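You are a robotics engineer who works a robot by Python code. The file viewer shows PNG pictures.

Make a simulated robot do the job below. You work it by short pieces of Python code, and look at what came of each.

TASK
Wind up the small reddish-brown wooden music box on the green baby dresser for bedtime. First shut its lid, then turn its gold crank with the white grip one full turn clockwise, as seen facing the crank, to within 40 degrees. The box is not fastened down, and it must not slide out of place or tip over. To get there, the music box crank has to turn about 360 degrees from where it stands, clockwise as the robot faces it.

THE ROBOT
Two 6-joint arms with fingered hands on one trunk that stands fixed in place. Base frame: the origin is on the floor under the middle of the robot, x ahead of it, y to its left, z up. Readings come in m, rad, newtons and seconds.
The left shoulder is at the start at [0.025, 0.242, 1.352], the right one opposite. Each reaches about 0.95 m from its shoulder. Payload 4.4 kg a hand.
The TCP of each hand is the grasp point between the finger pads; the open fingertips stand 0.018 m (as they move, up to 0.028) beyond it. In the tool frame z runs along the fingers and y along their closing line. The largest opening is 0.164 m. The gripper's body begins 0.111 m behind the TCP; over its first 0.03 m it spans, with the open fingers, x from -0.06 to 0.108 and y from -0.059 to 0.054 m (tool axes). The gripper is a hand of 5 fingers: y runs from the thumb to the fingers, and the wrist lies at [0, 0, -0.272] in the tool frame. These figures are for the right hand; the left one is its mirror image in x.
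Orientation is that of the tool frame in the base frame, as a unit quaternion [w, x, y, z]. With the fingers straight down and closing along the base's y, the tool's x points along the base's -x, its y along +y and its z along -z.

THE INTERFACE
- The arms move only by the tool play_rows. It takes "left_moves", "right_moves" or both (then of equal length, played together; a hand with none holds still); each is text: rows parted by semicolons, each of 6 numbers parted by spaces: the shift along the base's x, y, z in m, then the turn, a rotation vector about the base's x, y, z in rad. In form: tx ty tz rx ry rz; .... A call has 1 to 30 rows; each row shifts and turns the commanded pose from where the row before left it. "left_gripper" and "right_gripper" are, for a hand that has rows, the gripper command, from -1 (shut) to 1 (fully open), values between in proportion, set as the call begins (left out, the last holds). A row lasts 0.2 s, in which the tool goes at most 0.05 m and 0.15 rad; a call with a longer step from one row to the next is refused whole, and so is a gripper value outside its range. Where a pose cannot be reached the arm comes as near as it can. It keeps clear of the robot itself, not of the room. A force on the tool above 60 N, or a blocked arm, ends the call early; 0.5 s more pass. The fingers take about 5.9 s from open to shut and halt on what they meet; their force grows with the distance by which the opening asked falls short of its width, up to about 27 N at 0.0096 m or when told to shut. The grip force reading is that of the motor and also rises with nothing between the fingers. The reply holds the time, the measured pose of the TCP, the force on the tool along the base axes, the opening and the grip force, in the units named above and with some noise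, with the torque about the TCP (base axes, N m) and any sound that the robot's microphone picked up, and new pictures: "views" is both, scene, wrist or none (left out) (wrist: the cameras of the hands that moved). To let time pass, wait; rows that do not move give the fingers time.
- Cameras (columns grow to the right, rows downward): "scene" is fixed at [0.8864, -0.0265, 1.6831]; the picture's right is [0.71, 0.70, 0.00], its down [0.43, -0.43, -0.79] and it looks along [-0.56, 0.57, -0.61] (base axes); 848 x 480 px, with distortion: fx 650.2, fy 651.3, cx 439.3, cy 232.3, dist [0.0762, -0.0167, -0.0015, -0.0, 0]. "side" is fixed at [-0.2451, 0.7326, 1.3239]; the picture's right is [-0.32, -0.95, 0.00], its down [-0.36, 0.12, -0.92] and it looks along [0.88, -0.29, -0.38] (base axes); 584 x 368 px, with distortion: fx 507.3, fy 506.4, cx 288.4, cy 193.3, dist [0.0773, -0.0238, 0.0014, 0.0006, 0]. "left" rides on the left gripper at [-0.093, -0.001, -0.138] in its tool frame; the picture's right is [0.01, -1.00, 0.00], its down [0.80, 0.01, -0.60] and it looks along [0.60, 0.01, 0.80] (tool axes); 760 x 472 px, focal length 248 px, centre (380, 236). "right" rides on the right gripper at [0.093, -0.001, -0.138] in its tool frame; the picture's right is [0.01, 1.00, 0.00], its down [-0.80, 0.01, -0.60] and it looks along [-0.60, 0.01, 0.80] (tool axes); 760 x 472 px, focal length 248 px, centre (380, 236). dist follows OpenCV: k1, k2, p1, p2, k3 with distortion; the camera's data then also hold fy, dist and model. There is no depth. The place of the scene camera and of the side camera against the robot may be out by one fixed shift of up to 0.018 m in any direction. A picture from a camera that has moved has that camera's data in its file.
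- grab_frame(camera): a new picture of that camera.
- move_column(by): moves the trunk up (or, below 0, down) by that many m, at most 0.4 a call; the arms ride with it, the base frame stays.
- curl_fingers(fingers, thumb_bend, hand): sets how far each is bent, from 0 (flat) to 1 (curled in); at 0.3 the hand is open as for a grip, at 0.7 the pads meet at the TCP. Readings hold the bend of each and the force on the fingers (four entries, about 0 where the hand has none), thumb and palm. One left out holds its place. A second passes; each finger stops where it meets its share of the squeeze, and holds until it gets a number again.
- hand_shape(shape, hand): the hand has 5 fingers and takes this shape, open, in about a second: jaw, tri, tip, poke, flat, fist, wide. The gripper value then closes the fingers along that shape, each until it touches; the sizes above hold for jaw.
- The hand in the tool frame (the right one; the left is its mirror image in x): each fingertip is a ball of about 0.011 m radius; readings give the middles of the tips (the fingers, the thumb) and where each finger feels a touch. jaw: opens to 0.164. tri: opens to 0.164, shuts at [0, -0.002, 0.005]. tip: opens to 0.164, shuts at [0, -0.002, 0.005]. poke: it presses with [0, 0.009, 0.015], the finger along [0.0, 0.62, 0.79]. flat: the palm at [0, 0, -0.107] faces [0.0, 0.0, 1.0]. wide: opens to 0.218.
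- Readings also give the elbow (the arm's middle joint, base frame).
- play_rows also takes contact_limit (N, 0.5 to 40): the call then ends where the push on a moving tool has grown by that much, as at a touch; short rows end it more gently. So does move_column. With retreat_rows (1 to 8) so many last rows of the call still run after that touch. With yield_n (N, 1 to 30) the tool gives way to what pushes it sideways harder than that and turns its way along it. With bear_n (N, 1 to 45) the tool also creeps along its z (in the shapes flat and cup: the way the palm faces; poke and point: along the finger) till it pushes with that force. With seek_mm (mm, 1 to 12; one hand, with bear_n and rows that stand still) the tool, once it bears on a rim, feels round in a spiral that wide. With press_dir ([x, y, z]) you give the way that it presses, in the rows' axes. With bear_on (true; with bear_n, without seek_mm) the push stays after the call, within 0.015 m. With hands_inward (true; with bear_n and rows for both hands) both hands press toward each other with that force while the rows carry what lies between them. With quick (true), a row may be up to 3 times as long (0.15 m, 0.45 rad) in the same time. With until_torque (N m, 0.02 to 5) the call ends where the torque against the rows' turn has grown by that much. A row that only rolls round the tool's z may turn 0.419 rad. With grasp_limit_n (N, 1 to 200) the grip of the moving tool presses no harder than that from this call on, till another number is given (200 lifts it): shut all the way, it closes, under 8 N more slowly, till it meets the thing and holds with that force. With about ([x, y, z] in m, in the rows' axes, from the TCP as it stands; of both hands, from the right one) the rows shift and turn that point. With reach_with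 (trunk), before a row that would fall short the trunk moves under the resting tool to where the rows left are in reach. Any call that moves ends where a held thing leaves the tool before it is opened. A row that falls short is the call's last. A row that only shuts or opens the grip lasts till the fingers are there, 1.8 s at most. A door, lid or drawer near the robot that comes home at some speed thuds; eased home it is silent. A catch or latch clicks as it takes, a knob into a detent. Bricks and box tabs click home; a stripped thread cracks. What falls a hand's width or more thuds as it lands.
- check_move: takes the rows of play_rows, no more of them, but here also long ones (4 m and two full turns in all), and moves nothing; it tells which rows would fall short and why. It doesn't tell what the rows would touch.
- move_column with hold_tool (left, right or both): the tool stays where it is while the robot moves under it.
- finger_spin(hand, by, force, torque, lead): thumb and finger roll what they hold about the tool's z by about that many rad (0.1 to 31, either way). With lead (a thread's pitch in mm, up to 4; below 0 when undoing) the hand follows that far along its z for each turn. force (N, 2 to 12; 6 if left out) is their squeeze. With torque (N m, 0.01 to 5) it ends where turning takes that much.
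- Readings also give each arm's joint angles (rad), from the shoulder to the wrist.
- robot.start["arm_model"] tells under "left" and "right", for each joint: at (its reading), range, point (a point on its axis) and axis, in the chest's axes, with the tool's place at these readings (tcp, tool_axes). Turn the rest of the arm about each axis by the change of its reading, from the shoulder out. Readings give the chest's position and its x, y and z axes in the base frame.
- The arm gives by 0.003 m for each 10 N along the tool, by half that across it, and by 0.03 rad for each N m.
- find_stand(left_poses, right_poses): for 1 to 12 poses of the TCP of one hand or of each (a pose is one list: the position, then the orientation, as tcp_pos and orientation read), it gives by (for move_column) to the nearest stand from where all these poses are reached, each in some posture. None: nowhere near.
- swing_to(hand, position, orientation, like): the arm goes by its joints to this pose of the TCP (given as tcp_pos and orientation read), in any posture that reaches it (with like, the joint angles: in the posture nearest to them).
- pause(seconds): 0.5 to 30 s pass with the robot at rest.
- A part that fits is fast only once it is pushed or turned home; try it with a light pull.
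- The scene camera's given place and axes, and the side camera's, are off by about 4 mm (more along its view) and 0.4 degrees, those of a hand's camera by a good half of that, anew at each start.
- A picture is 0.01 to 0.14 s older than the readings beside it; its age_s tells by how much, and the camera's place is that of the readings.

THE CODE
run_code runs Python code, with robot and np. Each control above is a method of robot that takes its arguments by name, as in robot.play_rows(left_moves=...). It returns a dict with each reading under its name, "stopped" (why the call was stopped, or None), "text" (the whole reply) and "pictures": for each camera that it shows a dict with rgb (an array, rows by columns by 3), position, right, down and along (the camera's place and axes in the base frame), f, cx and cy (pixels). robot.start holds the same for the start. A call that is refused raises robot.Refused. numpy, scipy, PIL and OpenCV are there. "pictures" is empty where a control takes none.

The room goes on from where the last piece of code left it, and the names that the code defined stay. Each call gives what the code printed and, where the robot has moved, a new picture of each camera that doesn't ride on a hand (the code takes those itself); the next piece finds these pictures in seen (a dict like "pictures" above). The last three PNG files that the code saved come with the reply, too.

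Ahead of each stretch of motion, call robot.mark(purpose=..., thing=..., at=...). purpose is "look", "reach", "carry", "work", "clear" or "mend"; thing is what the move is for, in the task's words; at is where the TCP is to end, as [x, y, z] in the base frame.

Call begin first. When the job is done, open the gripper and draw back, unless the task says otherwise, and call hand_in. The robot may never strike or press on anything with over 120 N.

Request:
begin()

```text
The code runs in /workdir/runs/start0.
clock: 0.0
left_tcp_pos: [0.3984, 0.5439, 1.1354]
left_orientation: [-0.003, 0.001, 1.0, -0.001]
left_wrist_force: [-0.5, -1.1, 0.0]
left_moment: [0.01, 0.03, -0.01]
left_grip_width: 0.1638
left_grasp_force: 0.0
left_shape: jaw
left_bend: [0.3, 0.3]
left_finger forces: [0.0, 0.1, 0.1, 0.0, 0.1, 0.0]
left_fingertips: [[-0.0429, 0.0932, 0.0059], [-0.0139, 0.093, 0.0054], [0.0137, 0.0926, 0.0056], [0.0424, 0.093, 0.0069], [-0.0004, -0.0964, 0.003]]
left_joint angles: [0.162, 1.593, 0.0, 1.791, -1.515, 1.712, -1.302]
left_elbow: [0.0717, 0.5961, 1.3648]
right_tcp_pos: [0.6451, 0.0404, 1.092]
right_orientation: [-0.001, 0.0, 1.0, -0.001]
right_wrist_force: [-0.2, 0.2, -0.6]
right_moment: [0.0, 0.02, 0.02]
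right_grip_width: 0.1636
right_grasp_force: 0.2
right_shape: jaw
right_bend: [0.3, 0.3]
right_finger forces: [0.0, 0.1, 0.0, 0.0, 0.1, 0.0]
right_fingertips: [[0.0427, 0.0934, 0.0067], [0.0136, 0.0927, 0.0069], [-0.014, 0.093, 0.0072], [-0.0435, 0.093, 0.0071], [0.0008, -0.0962, 0.004]]
right_joint angles: [1.316, -0.138, 0.0, 0.757, 0.178, -1.958, -1.072]
right_elbow: [0.358, -0.1101, 1.274]
trunk travel left (down, up): [-0.604, 0.138]
chest position: [0.0092, 0.0067, 1.3505]
chest axes: [[0.9999, -0.0002, -0.0104], [0.0002, 1.0, -0.0045], [0.0104, 0.0045, 0.9999]]
at 0 s; pictures: scene, side
```

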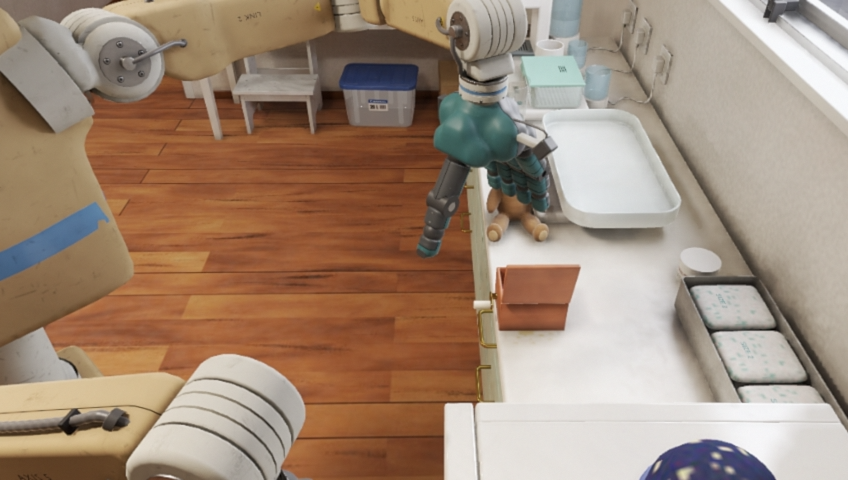

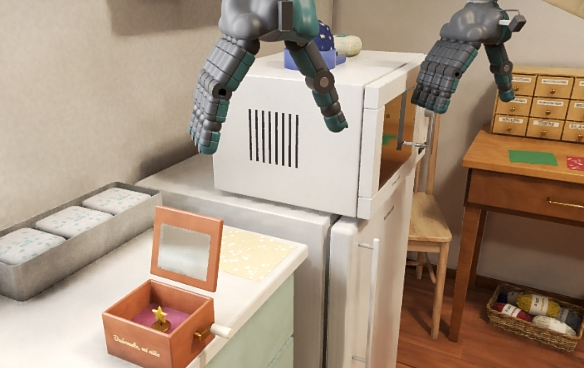

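```python
from PIL import Image
import cv2, json
print(robot.start.keys())
print(robot.start['arm_model'])
P={}
for c in ['scene','side','left','right']:
    r=robot.grab_frame(camera=c)
    P[c]=r['pictures'][c]
    print(c,{k:v for k,v in P[c].items() if k!='rgb'})
    Image.fromarray(P[c]['rgb']).save(f'{c}0.png')
def crop(pic,box,s,name):
    im=Image.fromarray(pic['rgb'] if isinstance(pic,dict) else pic).crop(box)
    im=im.resize((im.width*s,im.height*s),Image.BICUBIC); im.save(name)
crop(P['scene'],(450,240,610,360),7,'sc.png')
crop(P['side'],(80,190,260,368),6,'sd.png')
Image.fromarray(P['left']['rgb']).save('l.png')
```

```text
dict_keys(['stopped', 'text', 'clock', 'left_tcp_pos', 'left_orientation', 'left_wrist_force', 'left_moment', 'left_grip_width', 'left_grasp_force', 'left_shape', 'left_bend', 'left_finger forces', 'left_fingertips', 'left_joint angles', 'left_elbow', 'right_tcp_pos', 'right_orientation', 'right_wrist_force', 'right_moment', 'right_grip_width', 'right_grasp_force', 'right_shape', 'right_bend', 'right_finger forces', 'right_fingertips', 'right_joint angles', 'right_elbow', 'trunk travel left (down, up)', 'chest position', 'chest axes', 'pictures', 'arm_model'])
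{'left': {'at': [0.16284, 1.59349, 0.0, 1.79001, -1.51477, 1.71199, -1.30219], 'range': [[-1.15192, 2.96706], [-0.40143, 2.56563], [0.0, 0.0], [0.03491, 2.51327], [-2.86234, 2.86234], [-2.00713, 2.00713], [-3.00197, 3.00197]], 'point': [[0.0116, 0.1643, 0.0019], [0.015, 0.2362, 0.0025], [0.0197, 0.3421, 0.0058], [0.061, 0.5878, 0.0184], [0.1685, 0.5898, 0.0361], [0.3799, 0.5311, 0.0694], [0.3805, 0.5315, 0.0144]], 'axis': [[0.0019, -0.954, -0.2998], [0.9858, -0.0486, 0.1608], [0.0, 0.0, 0.0], [0.1621, 0.0234, -0.9865], [-0.9526, 0.2646, -0.1502], [0.2662, 0.9639, 0.0099], [-0.0119, -0.007, 0.9999]], 'slides': [False, False, False, False, False, False, False], 'tcp': [0.3831, 0.533, -0.2025], 'tool_axes': [[-0.9999, 0.0009, -0.0119], [0.0008, 1.0, 0.007], [0.0119, 0.007, -0.9999]]}, 'right': {'at': [1.31545, -0.13718, 0.0, 0.758, 0.17872, -1.95739, -1.07111], 'range': [[-1.15192, 2.96706], [-0.40143, 2.56563], [0.0, 0.0], [0.03491, 2.51327], [-2.86234, 2.86234], [-2.00713, 2.00713], [-3.00197, 3.00197]], 'point': [[0.0116, -0.1766, 0.0003], [0.0321, -0.2439, 0.0153], [0.1253, -0.208, -0.0204], [0.3504, -0.1155, -0.0751], [0.4478, -0.0688, -0.062], [0.6271, 0.0288, 0.0252], [0.628, 0.0292, -0.0298]], 'axis': [[-0.0018, -0.9567, 0.2912], [-0.2468, -0.2817, -0.9272], [0.0, 0.0, 0.0], [0.4087, -0.8978, 0.164], [0.8078, 0.4395, 0.3929], [0.4777, -0.8786, 0.0006], [0.0153, 0.0076, -0.9999]], 'slides': [False, False, False, False, False, False, False], 'tcp': [0.6313, 0.0308, -0.2468], 'tool_axes': [[-0.9999, 0.0017, -0.0153], [0.0016, 1.0, 0.0076], [0.0153, 0.0076, -0.9999]]}}
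scene {'position': array([ 0.8864, -0.0265,  1.6831]), 'right': array([0.7135, 0.7007, 0.    ]), 'down': array([ 0.4258, -0.4335, -0.7942]), 'along': array([-0.5565,  0.5666, -0.6076]), 'f': 650.2, 'cx': 439.3, 'cy': 232.3, 'fy': 651.3, 'dist': array([ 0.0762, -0.0167, -0.0015, -0.    ,  0.    ]), 'model': 'radial', 'age_s': 0.061}
side {'position': array([-0.2451,  0.7326,  1.3239]), 'right': array([-0.3155, -0.9489,  0.    ]), 'down': array([-0.362 ,  0.1203, -0.9244]), 'along': array([ 0.8772, -0.2916, -0.3814]), 'f': 507.3, 'cx': 288.4, 'cy': 193.3, 'fy': 506.4, 'dist': array([ 0.0773, -0.0238,  0.0014,  0.0006,  0.    ]), 'model': 'radial', 'age_s': 0.059}
left {'position': array([0.4902, 0.5431, 1.2735]), 'right': array([-0.0117, -0.9999,  0.0014]), 'down': array([-0.7985,  0.0101,  0.6019]), 'along': array([-0.6019,  0.0061, -0.7986]), 'f': 247.6, 'cx': 380.0, 'cy': 236.0, 'age_s': 0.035}
right {'position': array([0.5537, 0.0399, 1.23  ]), 'right': array([-0.0098,  0.9999, -0.0021]), 'down': array([0.8011, 0.0092, 0.5983]), 'along': array([ 0.5983,  0.0042, -0.8012]), 'f': 247.6, 'cx': 380.0, 'cy': 236.0, 'age_s': 0.042}
at 0 s; pictures: sc.png, sd.png, l.png
```

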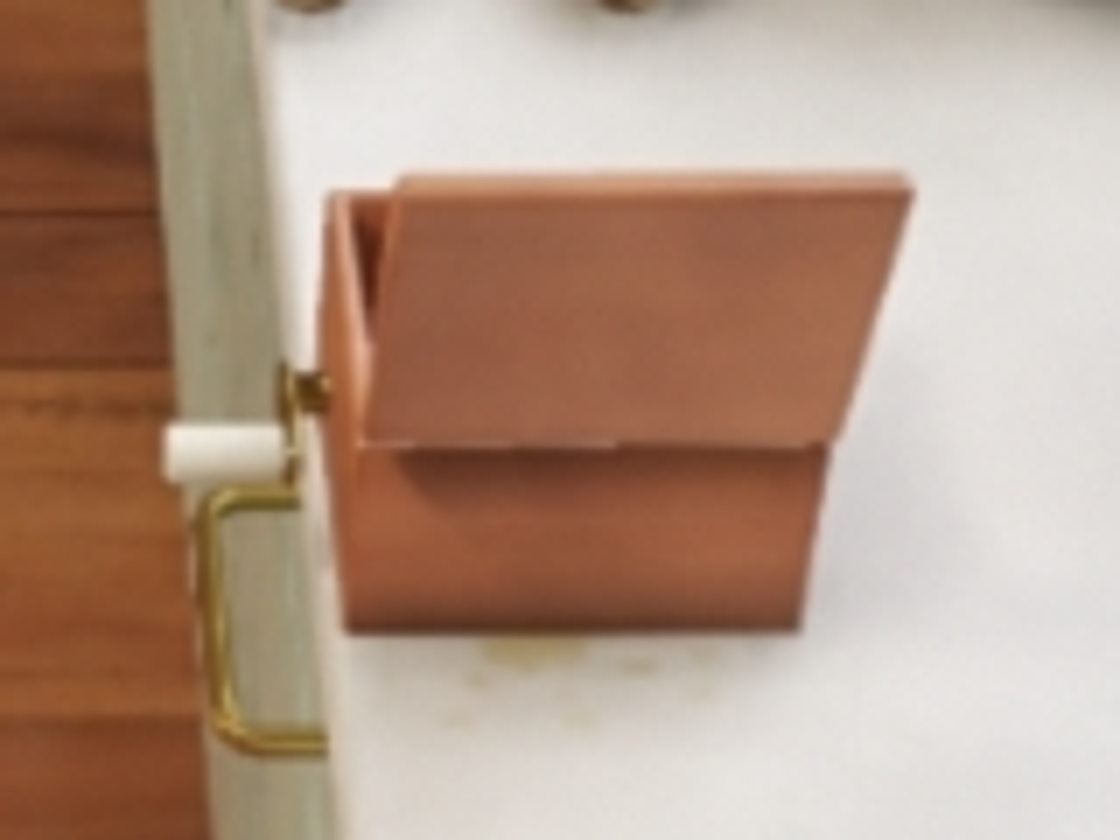

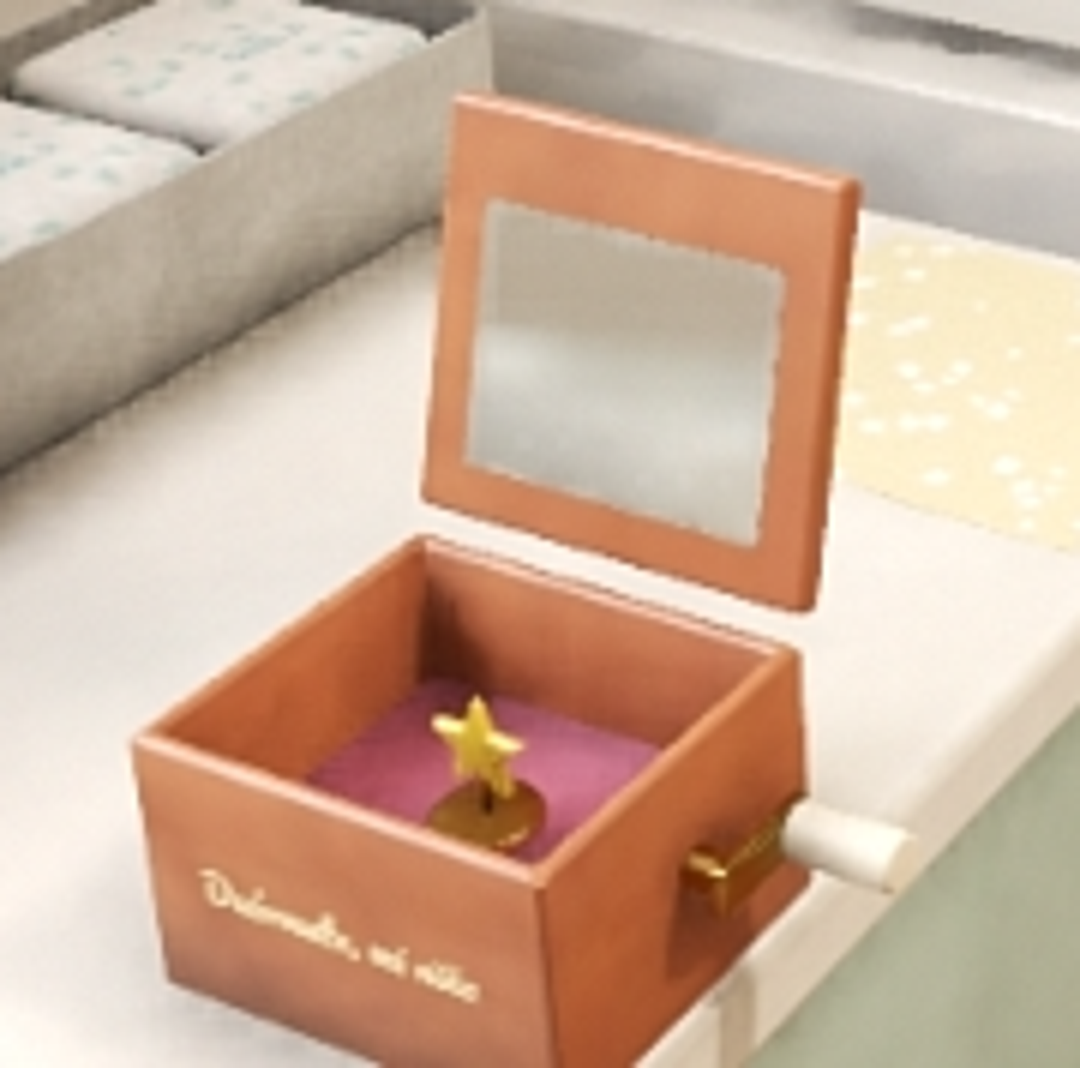

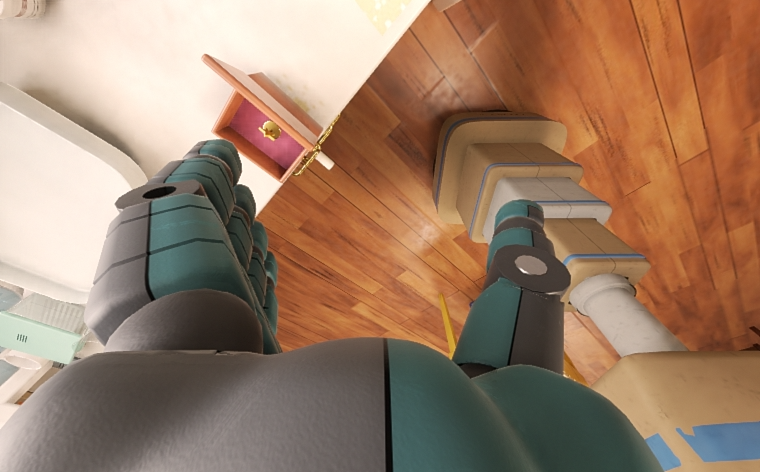

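```python
crop(P['left'],(190,40,350,200),7,'lc.png')
Image.fromarray(P['right']['rgb']).save('r.png')
crop(P['scene'],(0,0,848,480),2,'s2.png')
```

```text
at 0 s; pictures: lc.png, r.png, s2.png
```

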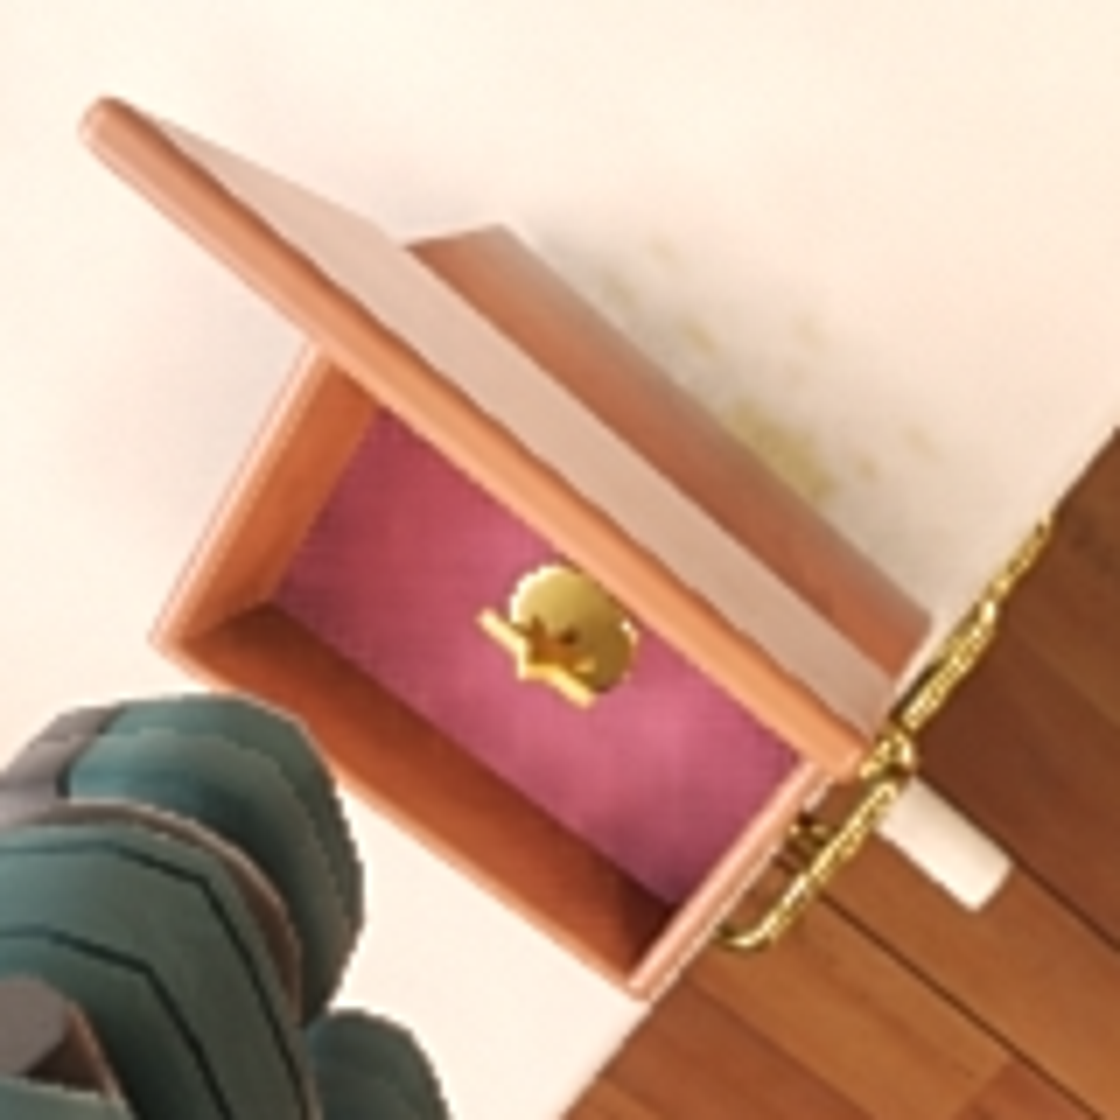

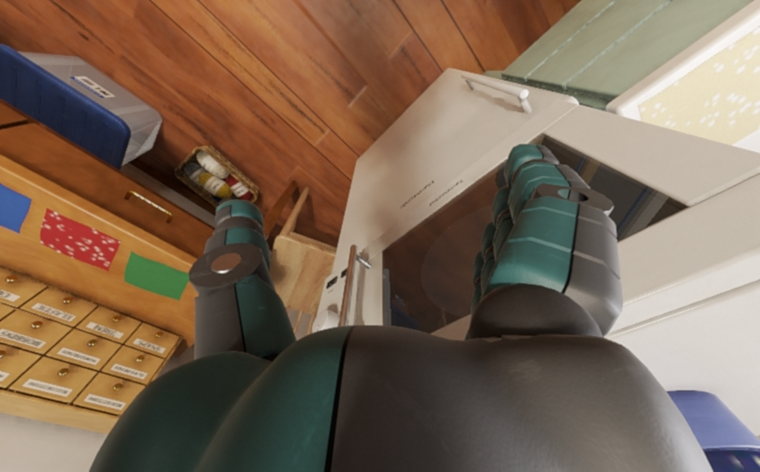

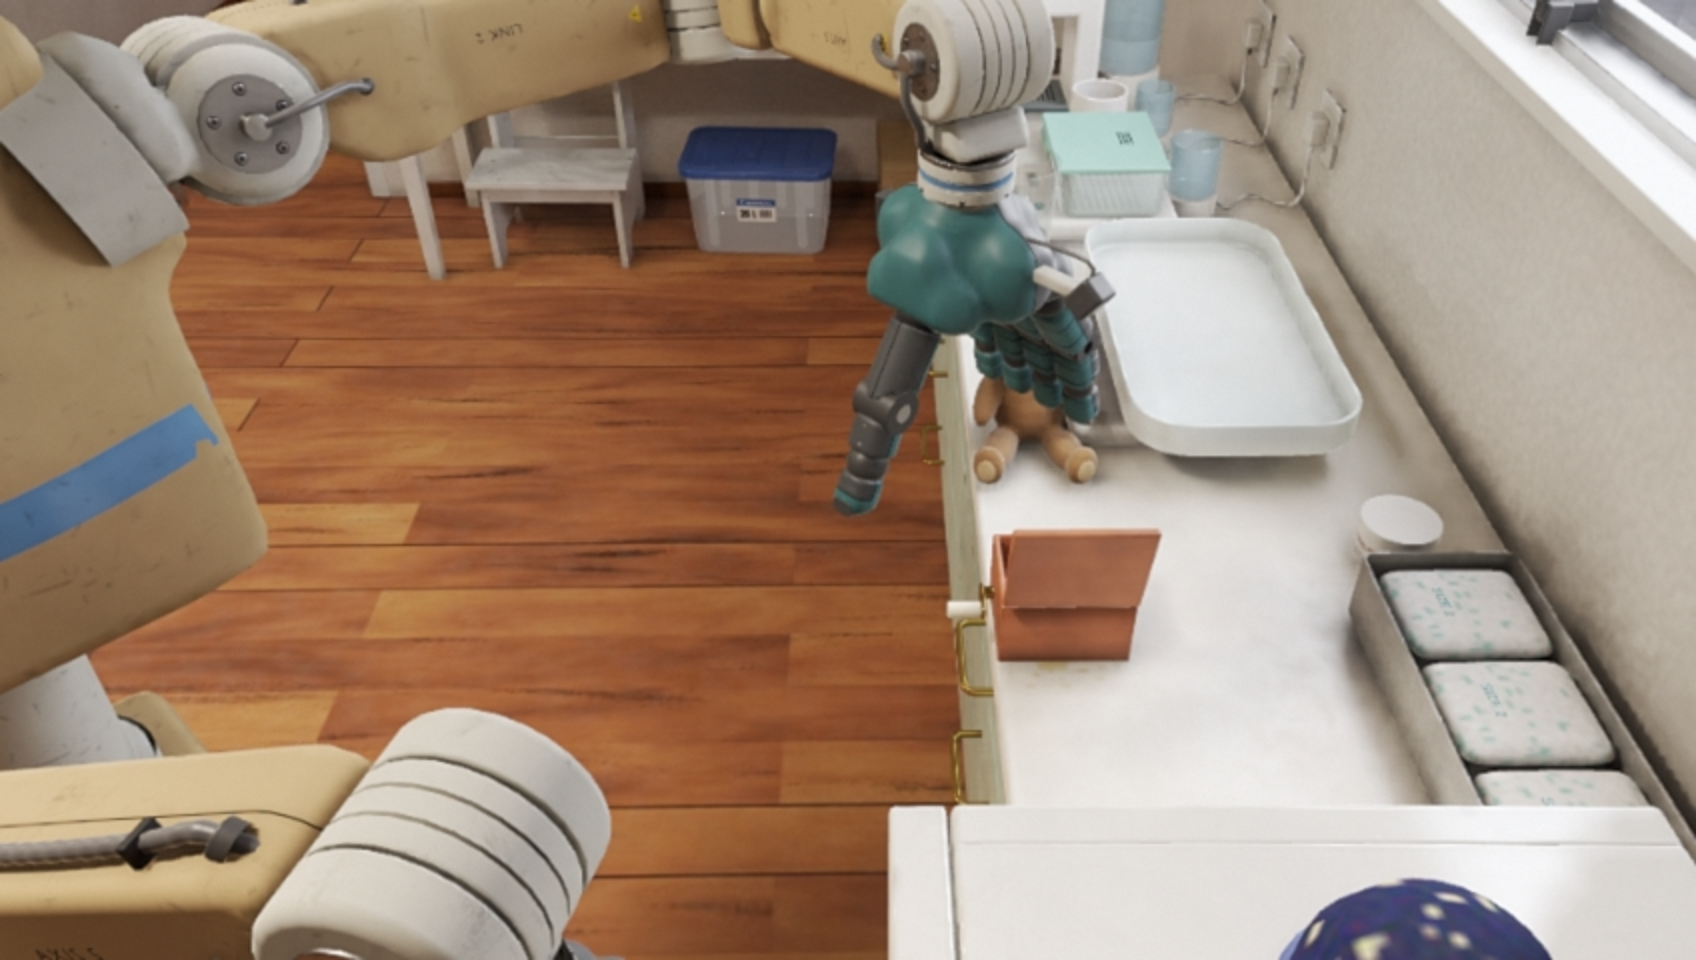

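```python
from scipy.optimize import least_squares
from scipy.spatial.transform import Rotation as Rot
np.set_printoptions(precision=4,suppress=True,linewidth=160)
def proj(pic,X,dp=np.zeros(3),dr=np.zeros(3)):
    X=np.atleast_2d(X)
    R=np.array([pic['right'],pic['down'],pic['along']])@Rot.from_rotvec(dr).as_matrix().T
    c=(X-(np.array(pic['position'])+dp))@R.T
    x=c[:,0]/c[:,2];y=c[:,1]/c[:,2]
    if 'dist' in pic:
        k1,k2,p1,p2,k3=pic['dist'];r2=x*x+y*y;g=1+k1*r2+k2*r2**2+k3*r2**3
        x,y=x*g+2*p1*x*y+p2*(r2+2*x*x),y*g+p1*(r2+2*y*y)+2*p2*x*y
    return np.c_[pic['f']*x+pic['cx'],pic.get('fy',pic['f'])*y+pic['cy']]
def ray(pic,uv,dp=np.zeros(3),dr=np.zeros(3)):
    K=np.array([[pic['f'],0,pic['cx']],[0,pic.get('fy',pic['f']),pic['cy']],[0,0,1]])
    n=cv2.undistortPoints(np.array([[uv]],float),K,np.array(pic.get('dist',np.zeros(5)),float))[0,0]
    R=np.array([pic['right'],pic['down'],pic['along']])@Rot.from_rotvec(dr).as_matrix().T
    d=R.T@np.array([n[0],n[1],1]);return np.array(pic['position'])+dp,d/np.linalg.norm(d)
CR={'scene':(450,240,7),'side':(80,190,6),'left':(190,40,7)}
obs={'scene':{'b--0':(347,633),'b+-0':(803,632),'b-+1':(330,192),'l-to':(398,195),'l+to':(915,192),'l-ti':(402,177),'l+ti':(908,174),'l-bo':(362,446),'l+bo':(840,443),'ge':(167,452),'gb':(283,452)},
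'side':{'b++1':(133,742),'b-+1':(540,885),'b--1':(800,650),'b+-1':(420,535),'b++0':(168,980),'b--0':(808,882),'l+ti':(456,97),'l-ti':(842,185),'l-to':(862,180),'l+bi':(422,498),'l-bi':(803,613),'ge':(905,862),'gb':(800,828)},
'left':{'b++1':(148,640),'b-+1':(640,1002),'b+-0':(500,223),'b--0':(935,615),'l+ti':(78,130),'l+to':(110,95),'l-ti':(845,780),'l-to':(872,745),'ge':(995,888),'gb':(895,803)}}
def model(p,k):
    cx,cy,z0,yaw,L,W,H,lv,lz,la,lw,lt,gu0,gu1,gv,gz=p[:16]
    U=np.array([np.cos(yaw),np.sin(yaw),0]);V=np.array([-np.sin(yaw),np.cos(yaw),0]);Z=np.array([0,0,1.]);O=np.array([cx,cy,z0])
    s={'+':1,'-':-1}
    if k[0]=='b': return O+s[k[1]]*L/2*U+s[k[2]]*W/2*V+int(k[3])*H*Z
    if k[0]=='l':
        d=np.cos(la)*V+np.sin(la)*Z;n=-np.sin(la)*V+np.cos(la)*Z
        return O+s[k[1]]*L/2*U+lv*V+lz*Z+(lw*d if k[2]=='t' else 0)+(lt*n if k[3]=='o' else 0)
    if k=='ge': return O+gu1*U+gv*V+gz*Z
    if k=='gb': return O+gu0*U+gv*V+gz*Z
def camcorr(p,c):
    i={'scene':0,'side':1,'left':2}[c]
    dp=p[19+6*i:22+6*i]+(p[16:19] if c!='left' else 0);return dp,p[22+6*i:25+6*i]
def res(p):
    r=[]
    for c,o in obs.items():
        x0,y0,s=CR[c]
        for k,uv in o.items():
            r+=list((proj(P[c],model(p,k),*camcorr(p,c))[0]-(np.array([x0,y0])+np.array(uv)/s-0.5))/0.6)
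    r+=list(p[16:19]/0.01)
    for i in range(3):
        f=1 if i<2 else .55
        r+=list(p[19+6*i:22+6*i]/(0.003*f))+list(p[22+6*i:25+6*i]/(0.005*f))
    return np.array(r)
p0=np.r_[0.38,0.68,0.9,0.78,0.12,0.1,0.07,-0.05,0.08,1.8,0.1,0.008,-0.08,-0.1,-0.03,0.04,np.zeros(21)]
S=least_squares(res,p0);p=S.x
print(p[:16],np.degrees(p[3]),np.degrees(p[9]));print(p[16:19],p[19:].reshape(3,6));print(S.cost,np.round(S.fun,1))
print(np.sqrt(np.diag(np.linalg.inv(S.jac.T@S.jac)))[:16])
```

```text
[ 0.3887  0.7153  0.8226  0.7825  0.1165  0.0967  0.0675 -0.0509  0.0768  1.8255  0.1061  0.0062 -0.075  -0.1045 -0.0218  0.0399] 44.83347468056575 104.59535803506508
[-0.001   0.0019 -0.0083] [[-0.0002  0.      0.0006 -0.0004  0.0027 -0.0006]
 [ 0.0001  0.0001 -0.0013 -0.0008  0.0023 -0.0019]
 [ 0.     -0.0001  0.0002 -0.0024  0.0029  0.001 ]]
10.344686868702924 [-0.   0.5 -0.6  0.4  0.2 -0.2  0.6  0.5 -0.3  0.6 -0.8 -0.6  0.4 -0.5  0.9 -0.3  0.1 -0.  -0.1 -0.1 -0.3 -0.3 -0.3 -0.3 -0.3 -0.2 -0.4  0.2  0.   0.2  0.1
 -0.1  1.2 -0.4 -0.2 -0.3  0.8  0.2 -0.8  0.5  0.4  0.4 -0.1 -0.1  0.   0.3 -0.3 -0.2  0.7  0.3  0.3  0.   0.3  0.2  0.3  1.8  0.6  0.5 -0.9 -1.2 -0.2 -0.6
 -0.8  0.4  0.  -0.4  0.3 -0.2 -0.1  0.2 -0.8 -0.1  0.   0.2 -0.1  0.5 -0.1  0.   0.  -0.4 -0.2  0.5 -0.4  0.  -0.   0.1 -0.9  1.   0.3]
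[0.0019 0.0021 0.0031 0.0033 0.0006 0.0008 0.0009 0.0008 0.001  0.0074 0.0009 0.0005 0.0007 0.0008 0.0006 0.0009]
at 0 s; pictures: none, as the robot has not moved
```

```python
def avg(c,n=6):
    fr=[robot.grab_frame(camera=c)['pictures'][c] for _ in range(n)]
    o=dict(fr[-1]);o['rgb']=np.mean([f['rgb'] for f in fr],0).round().astype(np.uint8)
    for k in ['position','right','down','along']: o[k]=np.mean([f[k] for f in fr],0)
    return o
A={c:avg(c) for c in ['scene','side','left']}
def crop(pic,box,s,name):
    im=Image.fromarray(pic['rgb'] if isinstance(pic,dict) else pic).crop(box)
    im=im.resize((im.width*s,im.height*s),Image.LANCZOS); im.save(name); return im
crop(A['scene'],(465,280,515,325),20,'a.png')
crop(A['side'],(182,310,240,360),18,'b.png')
crop(A['left'],(290,135,340,185),20,'c.png')
print(A['left']['position'],A['left']['along'])
```

```text
[0.4902 0.5431 1.2735] [-0.6019  0.0061 -0.7986]
at 0 s; pictures: a.png, b.png, c.png
```

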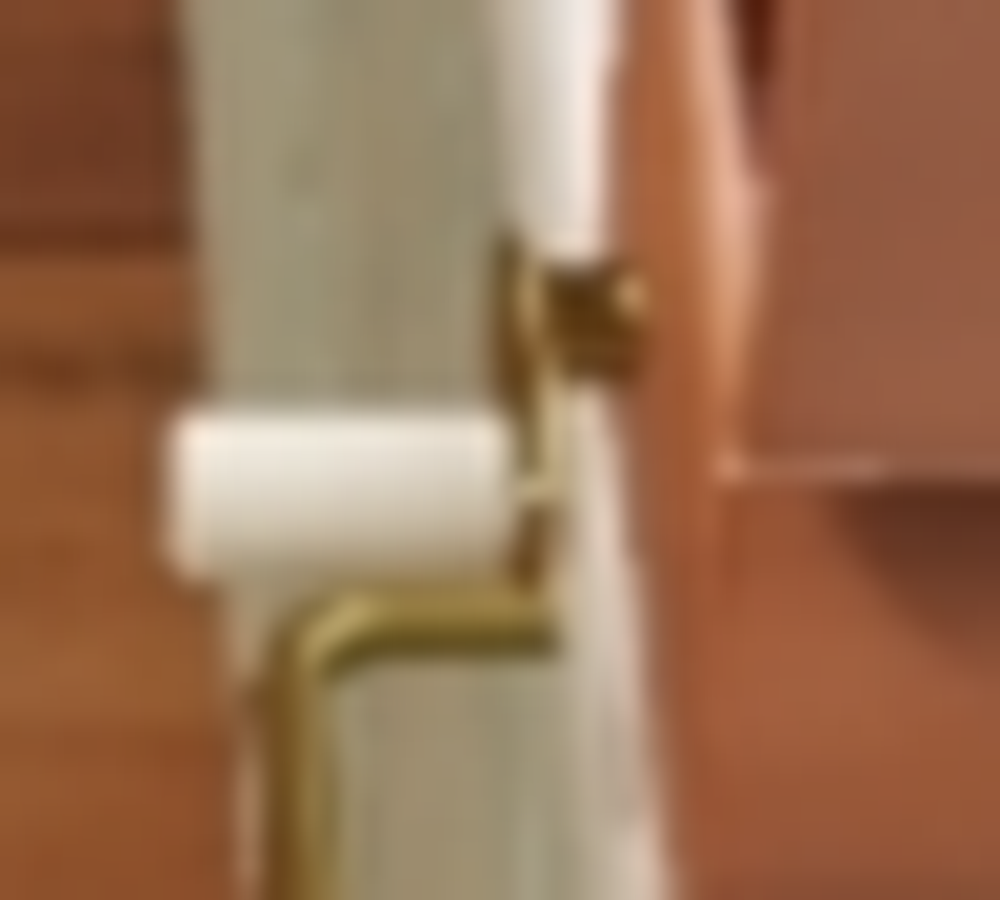

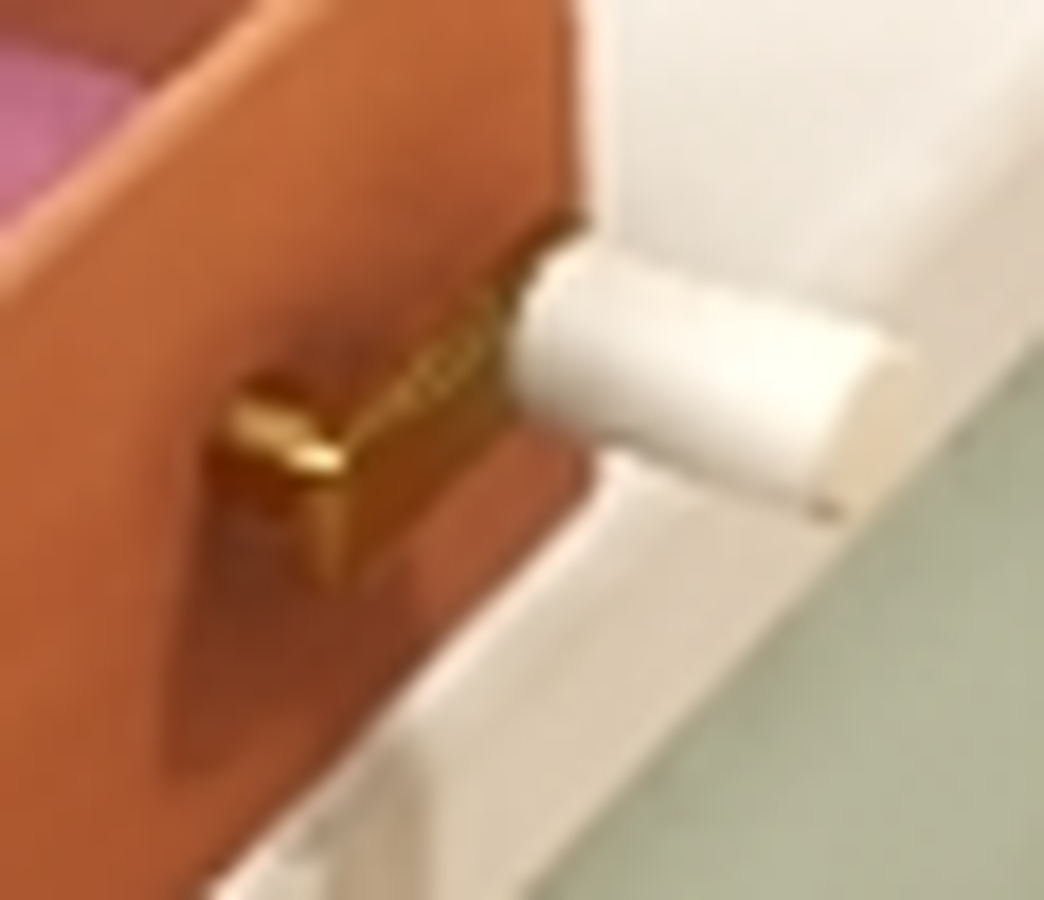

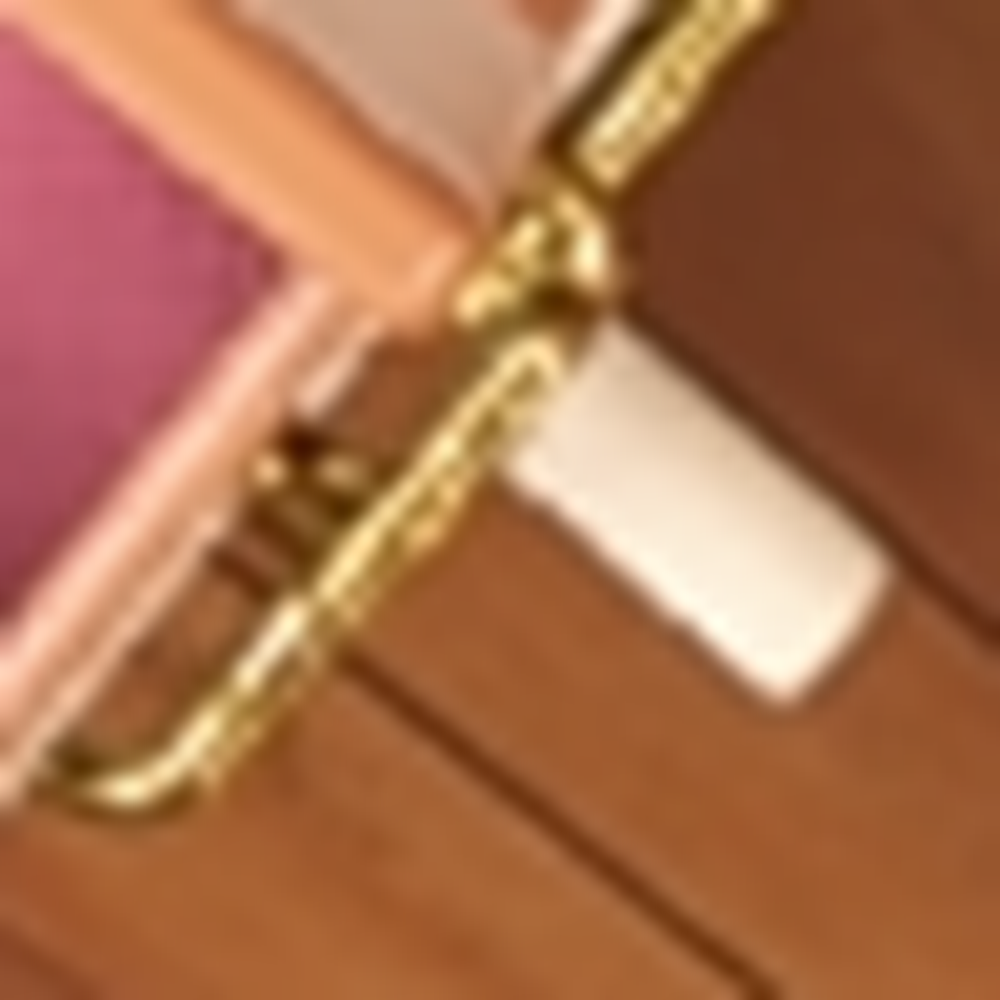

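```python
yaw=p[3];U=np.array([np.cos(yaw),np.sin(yaw),0]);V=np.array([-np.sin(yaw),np.cos(yaw),0]);Z=np.array([0,0,1.]);O=p[:3].copy()
B=np.c_[U,V,Z]
def tob(X): return (np.asarray(X)-O)@B
def frb(u): return O+np.asarray(u)@B.T
CC={c:camcorr(p,c) for c in CR}
def tri(rays):
    M=np.zeros((3,3));b=np.zeros(3)
    for o,d in rays:
        Q=np.eye(3)-np.outer(d,d);M+=Q;b+=Q@o
    X=np.linalg.solve(M,b);return X,[round(float(np.linalg.norm(np.cross(X-o,d))),4) for o,d in rays]
def cr(c,box,s,uv,pics=None): return ray((pics or A)[c],np.array(box[:2])+np.array(uv)/s-0.5,*CC[c])
Z2={'scene':((465,280),20),'side':((182,310),18),'left':((290,135),20)}
for n,o in {'ge':{'scene':(175,497),'side':(868,432),'left':(838,638)},'gb':{'scene':(510,497),'side':(555,325),'left':(555,392)},'ax':{'scene':(635,322),'side':(245,440),'left':(262,497)}}.items():
    X,e=tri([cr(c,*Z2[c],uv) for c,uv in o.items()]);print(n,X,tob(X),e)
def onz(r,z): o,d=r;return o+d*(z-o[2])/d[2]
def onu(r,u): o,d=r;return o+d*(u-tob(o)[0])/(d@U)
print('edge')
for uv in [(1010,800),(985,600),(955,345)]: print(tob(onz(cr('scene',(0,0),2,uv),O[2])))
for uv in [(430,2),(340,112),(256,217)]: print(tob(onz(cr('left',(0,0),1,uv),O[2])))
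print('dresser corner',tob(onz(cr('side',(0,0),1,(307,245)),O[2])))
print('teddy feet',[tob(onz(cr('scene',(0,0),2,uv),O[2])) for uv in [(988,483),(1082,483)]])
print('tray',[tob(onz(cr('scene',(0,0),2,uv),O[2])) for uv in [(1170,455),(1330,455)]])
print('basket',[tob(onz(cr('scene',(0,0),2,uv),O[2])) for uv in [(1350,620),(1440,800)]])
# microwave top corner
X,e=tri([cr('scene',(0,0),2,(890,808)),cr('side',(0,0),1,(379,86))]);print('micro top front corner',X,tob(X),e)
X,e=tri([cr('scene',(0,0),2,(950,808)),cr('side',(0,0),1,(365,84))]);print('micro top front corner',X,tob(X),e)
for k in ['left_tcp_pos','right_tcp_pos','left_elbow','right_elbow','chest position']: print(k,tob(robot.start[k]))
print(tob([0.025,0.242,1.352]),tob([0.025,-0.242,1.352]))
crop(A['side'],(0,0,584,368),3,'sd3.png')
```

```text
ge [0.3298 0.6267 0.8621] [-0.1043 -0.0213  0.0394] [0.0007, 0.0006, 0.0004]
gb [0.3512 0.6474 0.8619] [-0.0745 -0.0217  0.0393] [0.0005, 0.0002, 0.0004]
ax [0.3437 0.6729 0.8626] [-0.0619  0.0016  0.04  ] [0.0013, 0.0004, 0.0014]
edge
[-0.0619 -0.2013  0.    ]
[-0.0652  0.032  -0.    ]
[-0.0698  0.4867  0.    ]
[-0.0628 -0.2765  0.    ]
[-0.0614 -0.0885  0.    ]
[-0.0621  0.1988  0.    ]
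dresser corner [-0.0602 -0.3717  0.    ]
teddy feet [array([-0.0492,  0.212 ,  0.    ]), array([0.0503, 0.2111, 0.    ])]
tray [array([0.152 , 0.2594, 0.    ]), array([0.3234, 0.2574, 0.    ])]
basket [array([ 0.2702,  0.0034, -0.    ]), array([ 0.2801, -0.2006, -0.    ])]
micro top front corner [0.5945 0.2781 1.1386] [-0.1623 -0.4552  0.316 ] [0.0005, 0.0005]
micro top front corner [0.6164 0.2971 1.14  ] [-0.1334 -0.4571  0.3174] [0.0009, 0.0009]
left_tcp_pos [-0.114  -0.1284  0.3128]
right_tcp_pos [-0.294  -0.6594  0.2694]
left_elbow [-0.3089  0.139   0.5422]
right_elbow [-0.6038 -0.5637  0.4514]
chest position [-0.7688 -0.235   0.5279]
[-0.5917 -0.0792  0.5294] [-0.9329 -0.4225  0.5294]
at 0 s; pictures: sd3.png
```

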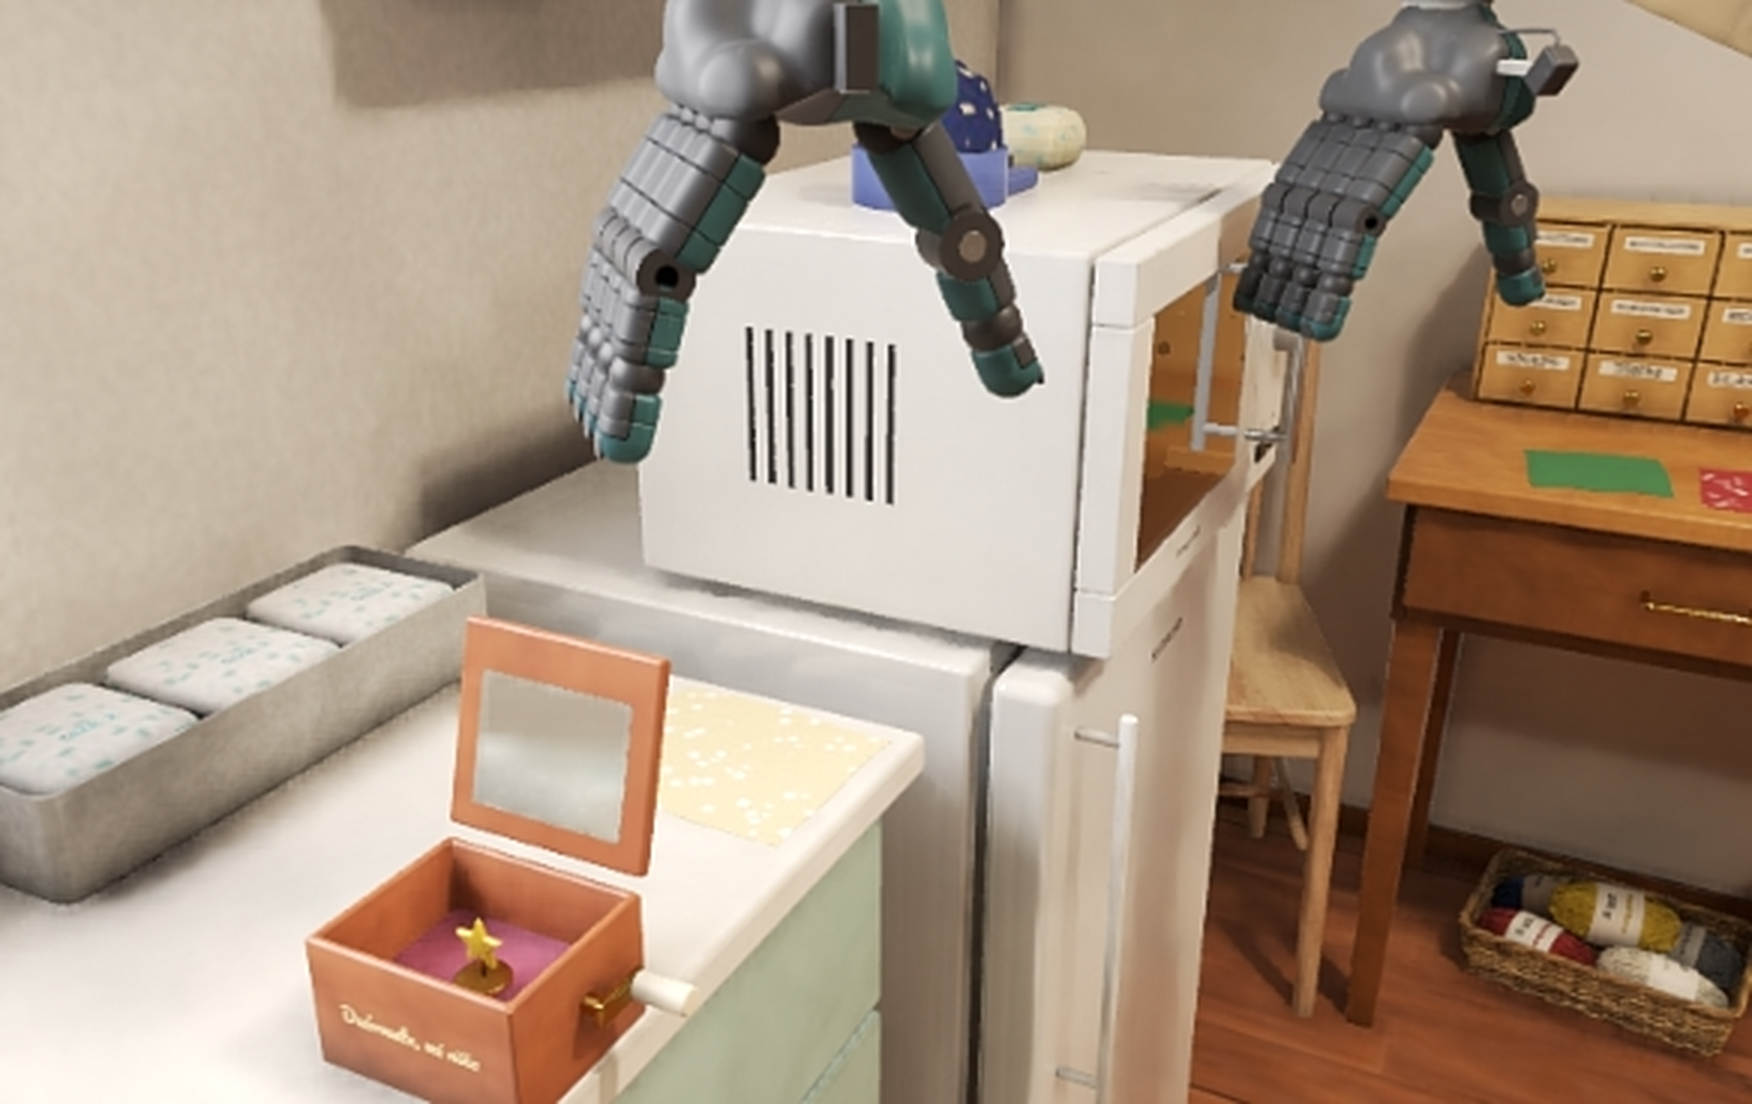

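```python
AM=robot.start['arm_model']
def q2R(q): return Rot.from_quat([q[1],q[2],q[3],q[0]]).as_matrix()
def R2q(R): q=Rot.from_matrix(R).as_quat();return [float(q[3]),float(q[0]),float(q[1]),float(q[2])]
def mkR(z,y):
    z=np.array(z,float);z/=np.linalg.norm(z);y=np.array(y,float);y-=z*(y@z);y/=np.linalg.norm(y);return np.c_[np.cross(y,z),y,z]
chest=(np.array(robot.start['chest position']),np.array(robot.start['chest axes']).T)
def fk(h,q,ch=None,pts=False):
    m=AM[h];cp,cR=ch or chest
    R=np.eye(3);t=np.zeros(3);J=[]
    for i in range(7):
        a=np.array(m['axis'][i]);pt=np.array(m['point'][i]);J.append(cp+cR@(R@pt+t))
        if i==2: continue
        Ri=Rot.from_rotvec(a/np.linalg.norm(a)*(q[i]-m['at'][i])).as_matrix()
        t=t+R@(pt-Ri@pt);R=R@Ri
    X=cp+cR@(R@np.array(m['tcp'])+t);RR=cR@R@np.array(m['tool_axes']).T
    return (X,RR,np.array(J)) if pts else (X,RR)
for h in ['left','right']:
    print(fk(h,robot.start[h+'_joint angles'],pts=True))
from scipy.optimize import minimize
rg=np.array(AM['right']['range']);rng=np.random.default_rng(0)
for dz in [0,-.2,-.4,-.6]:
    ch=(chest[0]+[0,0,dz],chest[1]);T=frb([-0.05,-0.045,0.07])
    best=min((minimize(lambda q:np.sum((fk('right',q,ch)[0]-T)**2),rng.uniform(rg[:,0],rg[:,1]),bounds=rg) for _ in range(6)),key=lambda s:s.fun)
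    print(dz,np.sqrt(best.fun),best.x,tob(fk('right',best.x,ch)[0]))
for zdir in [U,[0.3,0.9,0],[0,1,0],[0.2,0.9,-0.3]]:
    for T in [frb([-0.10,-0.022,0.04]),frb([-0.05,-0.045,0.08])]:
        try:
            r=robot.find_stand(right_poses=[list(map(float,T))+R2q(mkR(zdir,Z))]);print(r['text'] if isinstance(r,dict) else r)
        except Exception as e: print('ERR',e)
```

```text
(array([0.39  , 0.5385, 1.1412]), array([[-0.9999,  0.0017,  0.0007],
       [ 0.0016,  1.    ,  0.0024],
       [-0.0007,  0.0024, -1.    ]]), array([[0.0209, 0.171 , 1.3515],
       [0.0243, 0.2429, 1.3518],
       [0.029 , 0.3488, 1.3545],
       [0.0704, 0.5946, 1.3654],
       [0.1781, 0.5966, 1.3819],
       [0.3898, 0.5378, 1.4131],
       [0.3898, 0.538 , 1.3581]]))
(array([0.6375, 0.0365, 1.097 ]), array([[-1.    ,  0.0005,  0.0041],
       [ 0.0005,  1.    ,  0.002 ],
       [-0.0041,  0.002 , -1.    ]]), array([[ 0.0208, -0.1699,  1.3515],
       [ 0.0414, -0.2371,  1.3666],
       [ 0.1342, -0.2013,  1.3298],
       [ 0.3587, -0.1089,  1.2724],
       [ 0.4562, -0.0621,  1.2842],
       [ 0.6364,  0.036 ,  1.369 ],
       [ 0.6366,  0.0361,  1.314 ]]))
0 0.28841207332945745 [ 1.0371 -0.4014  0.      0.0723  1.5227 -1.1006  0.6415] [-0.2044 -0.2827  0.1233]
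-0.2 0.24581250561631815 [ 1.5239 -0.4014  0.      0.0589  1.5364 -1.219  -2.3684] [-0.1462 -0.2611  0.137 ]
-0.4 0.17564326367442262 [ 2.0059 -0.4014  0.      0.0644  1.5311 -1.1717  2.8379] [-0.1251 -0.1865  0.1421]
-0.6 0.0968194828493473 [ 2.3215 -0.4014  0.      0.0897  1.4992 -0.9219  1.8589] [-0.112  -0.1122  0.1018]
by: None
by: None
by: None
by: None
by: None
by: None
by: None
by: None
at 0 s; pictures: scene, side
```

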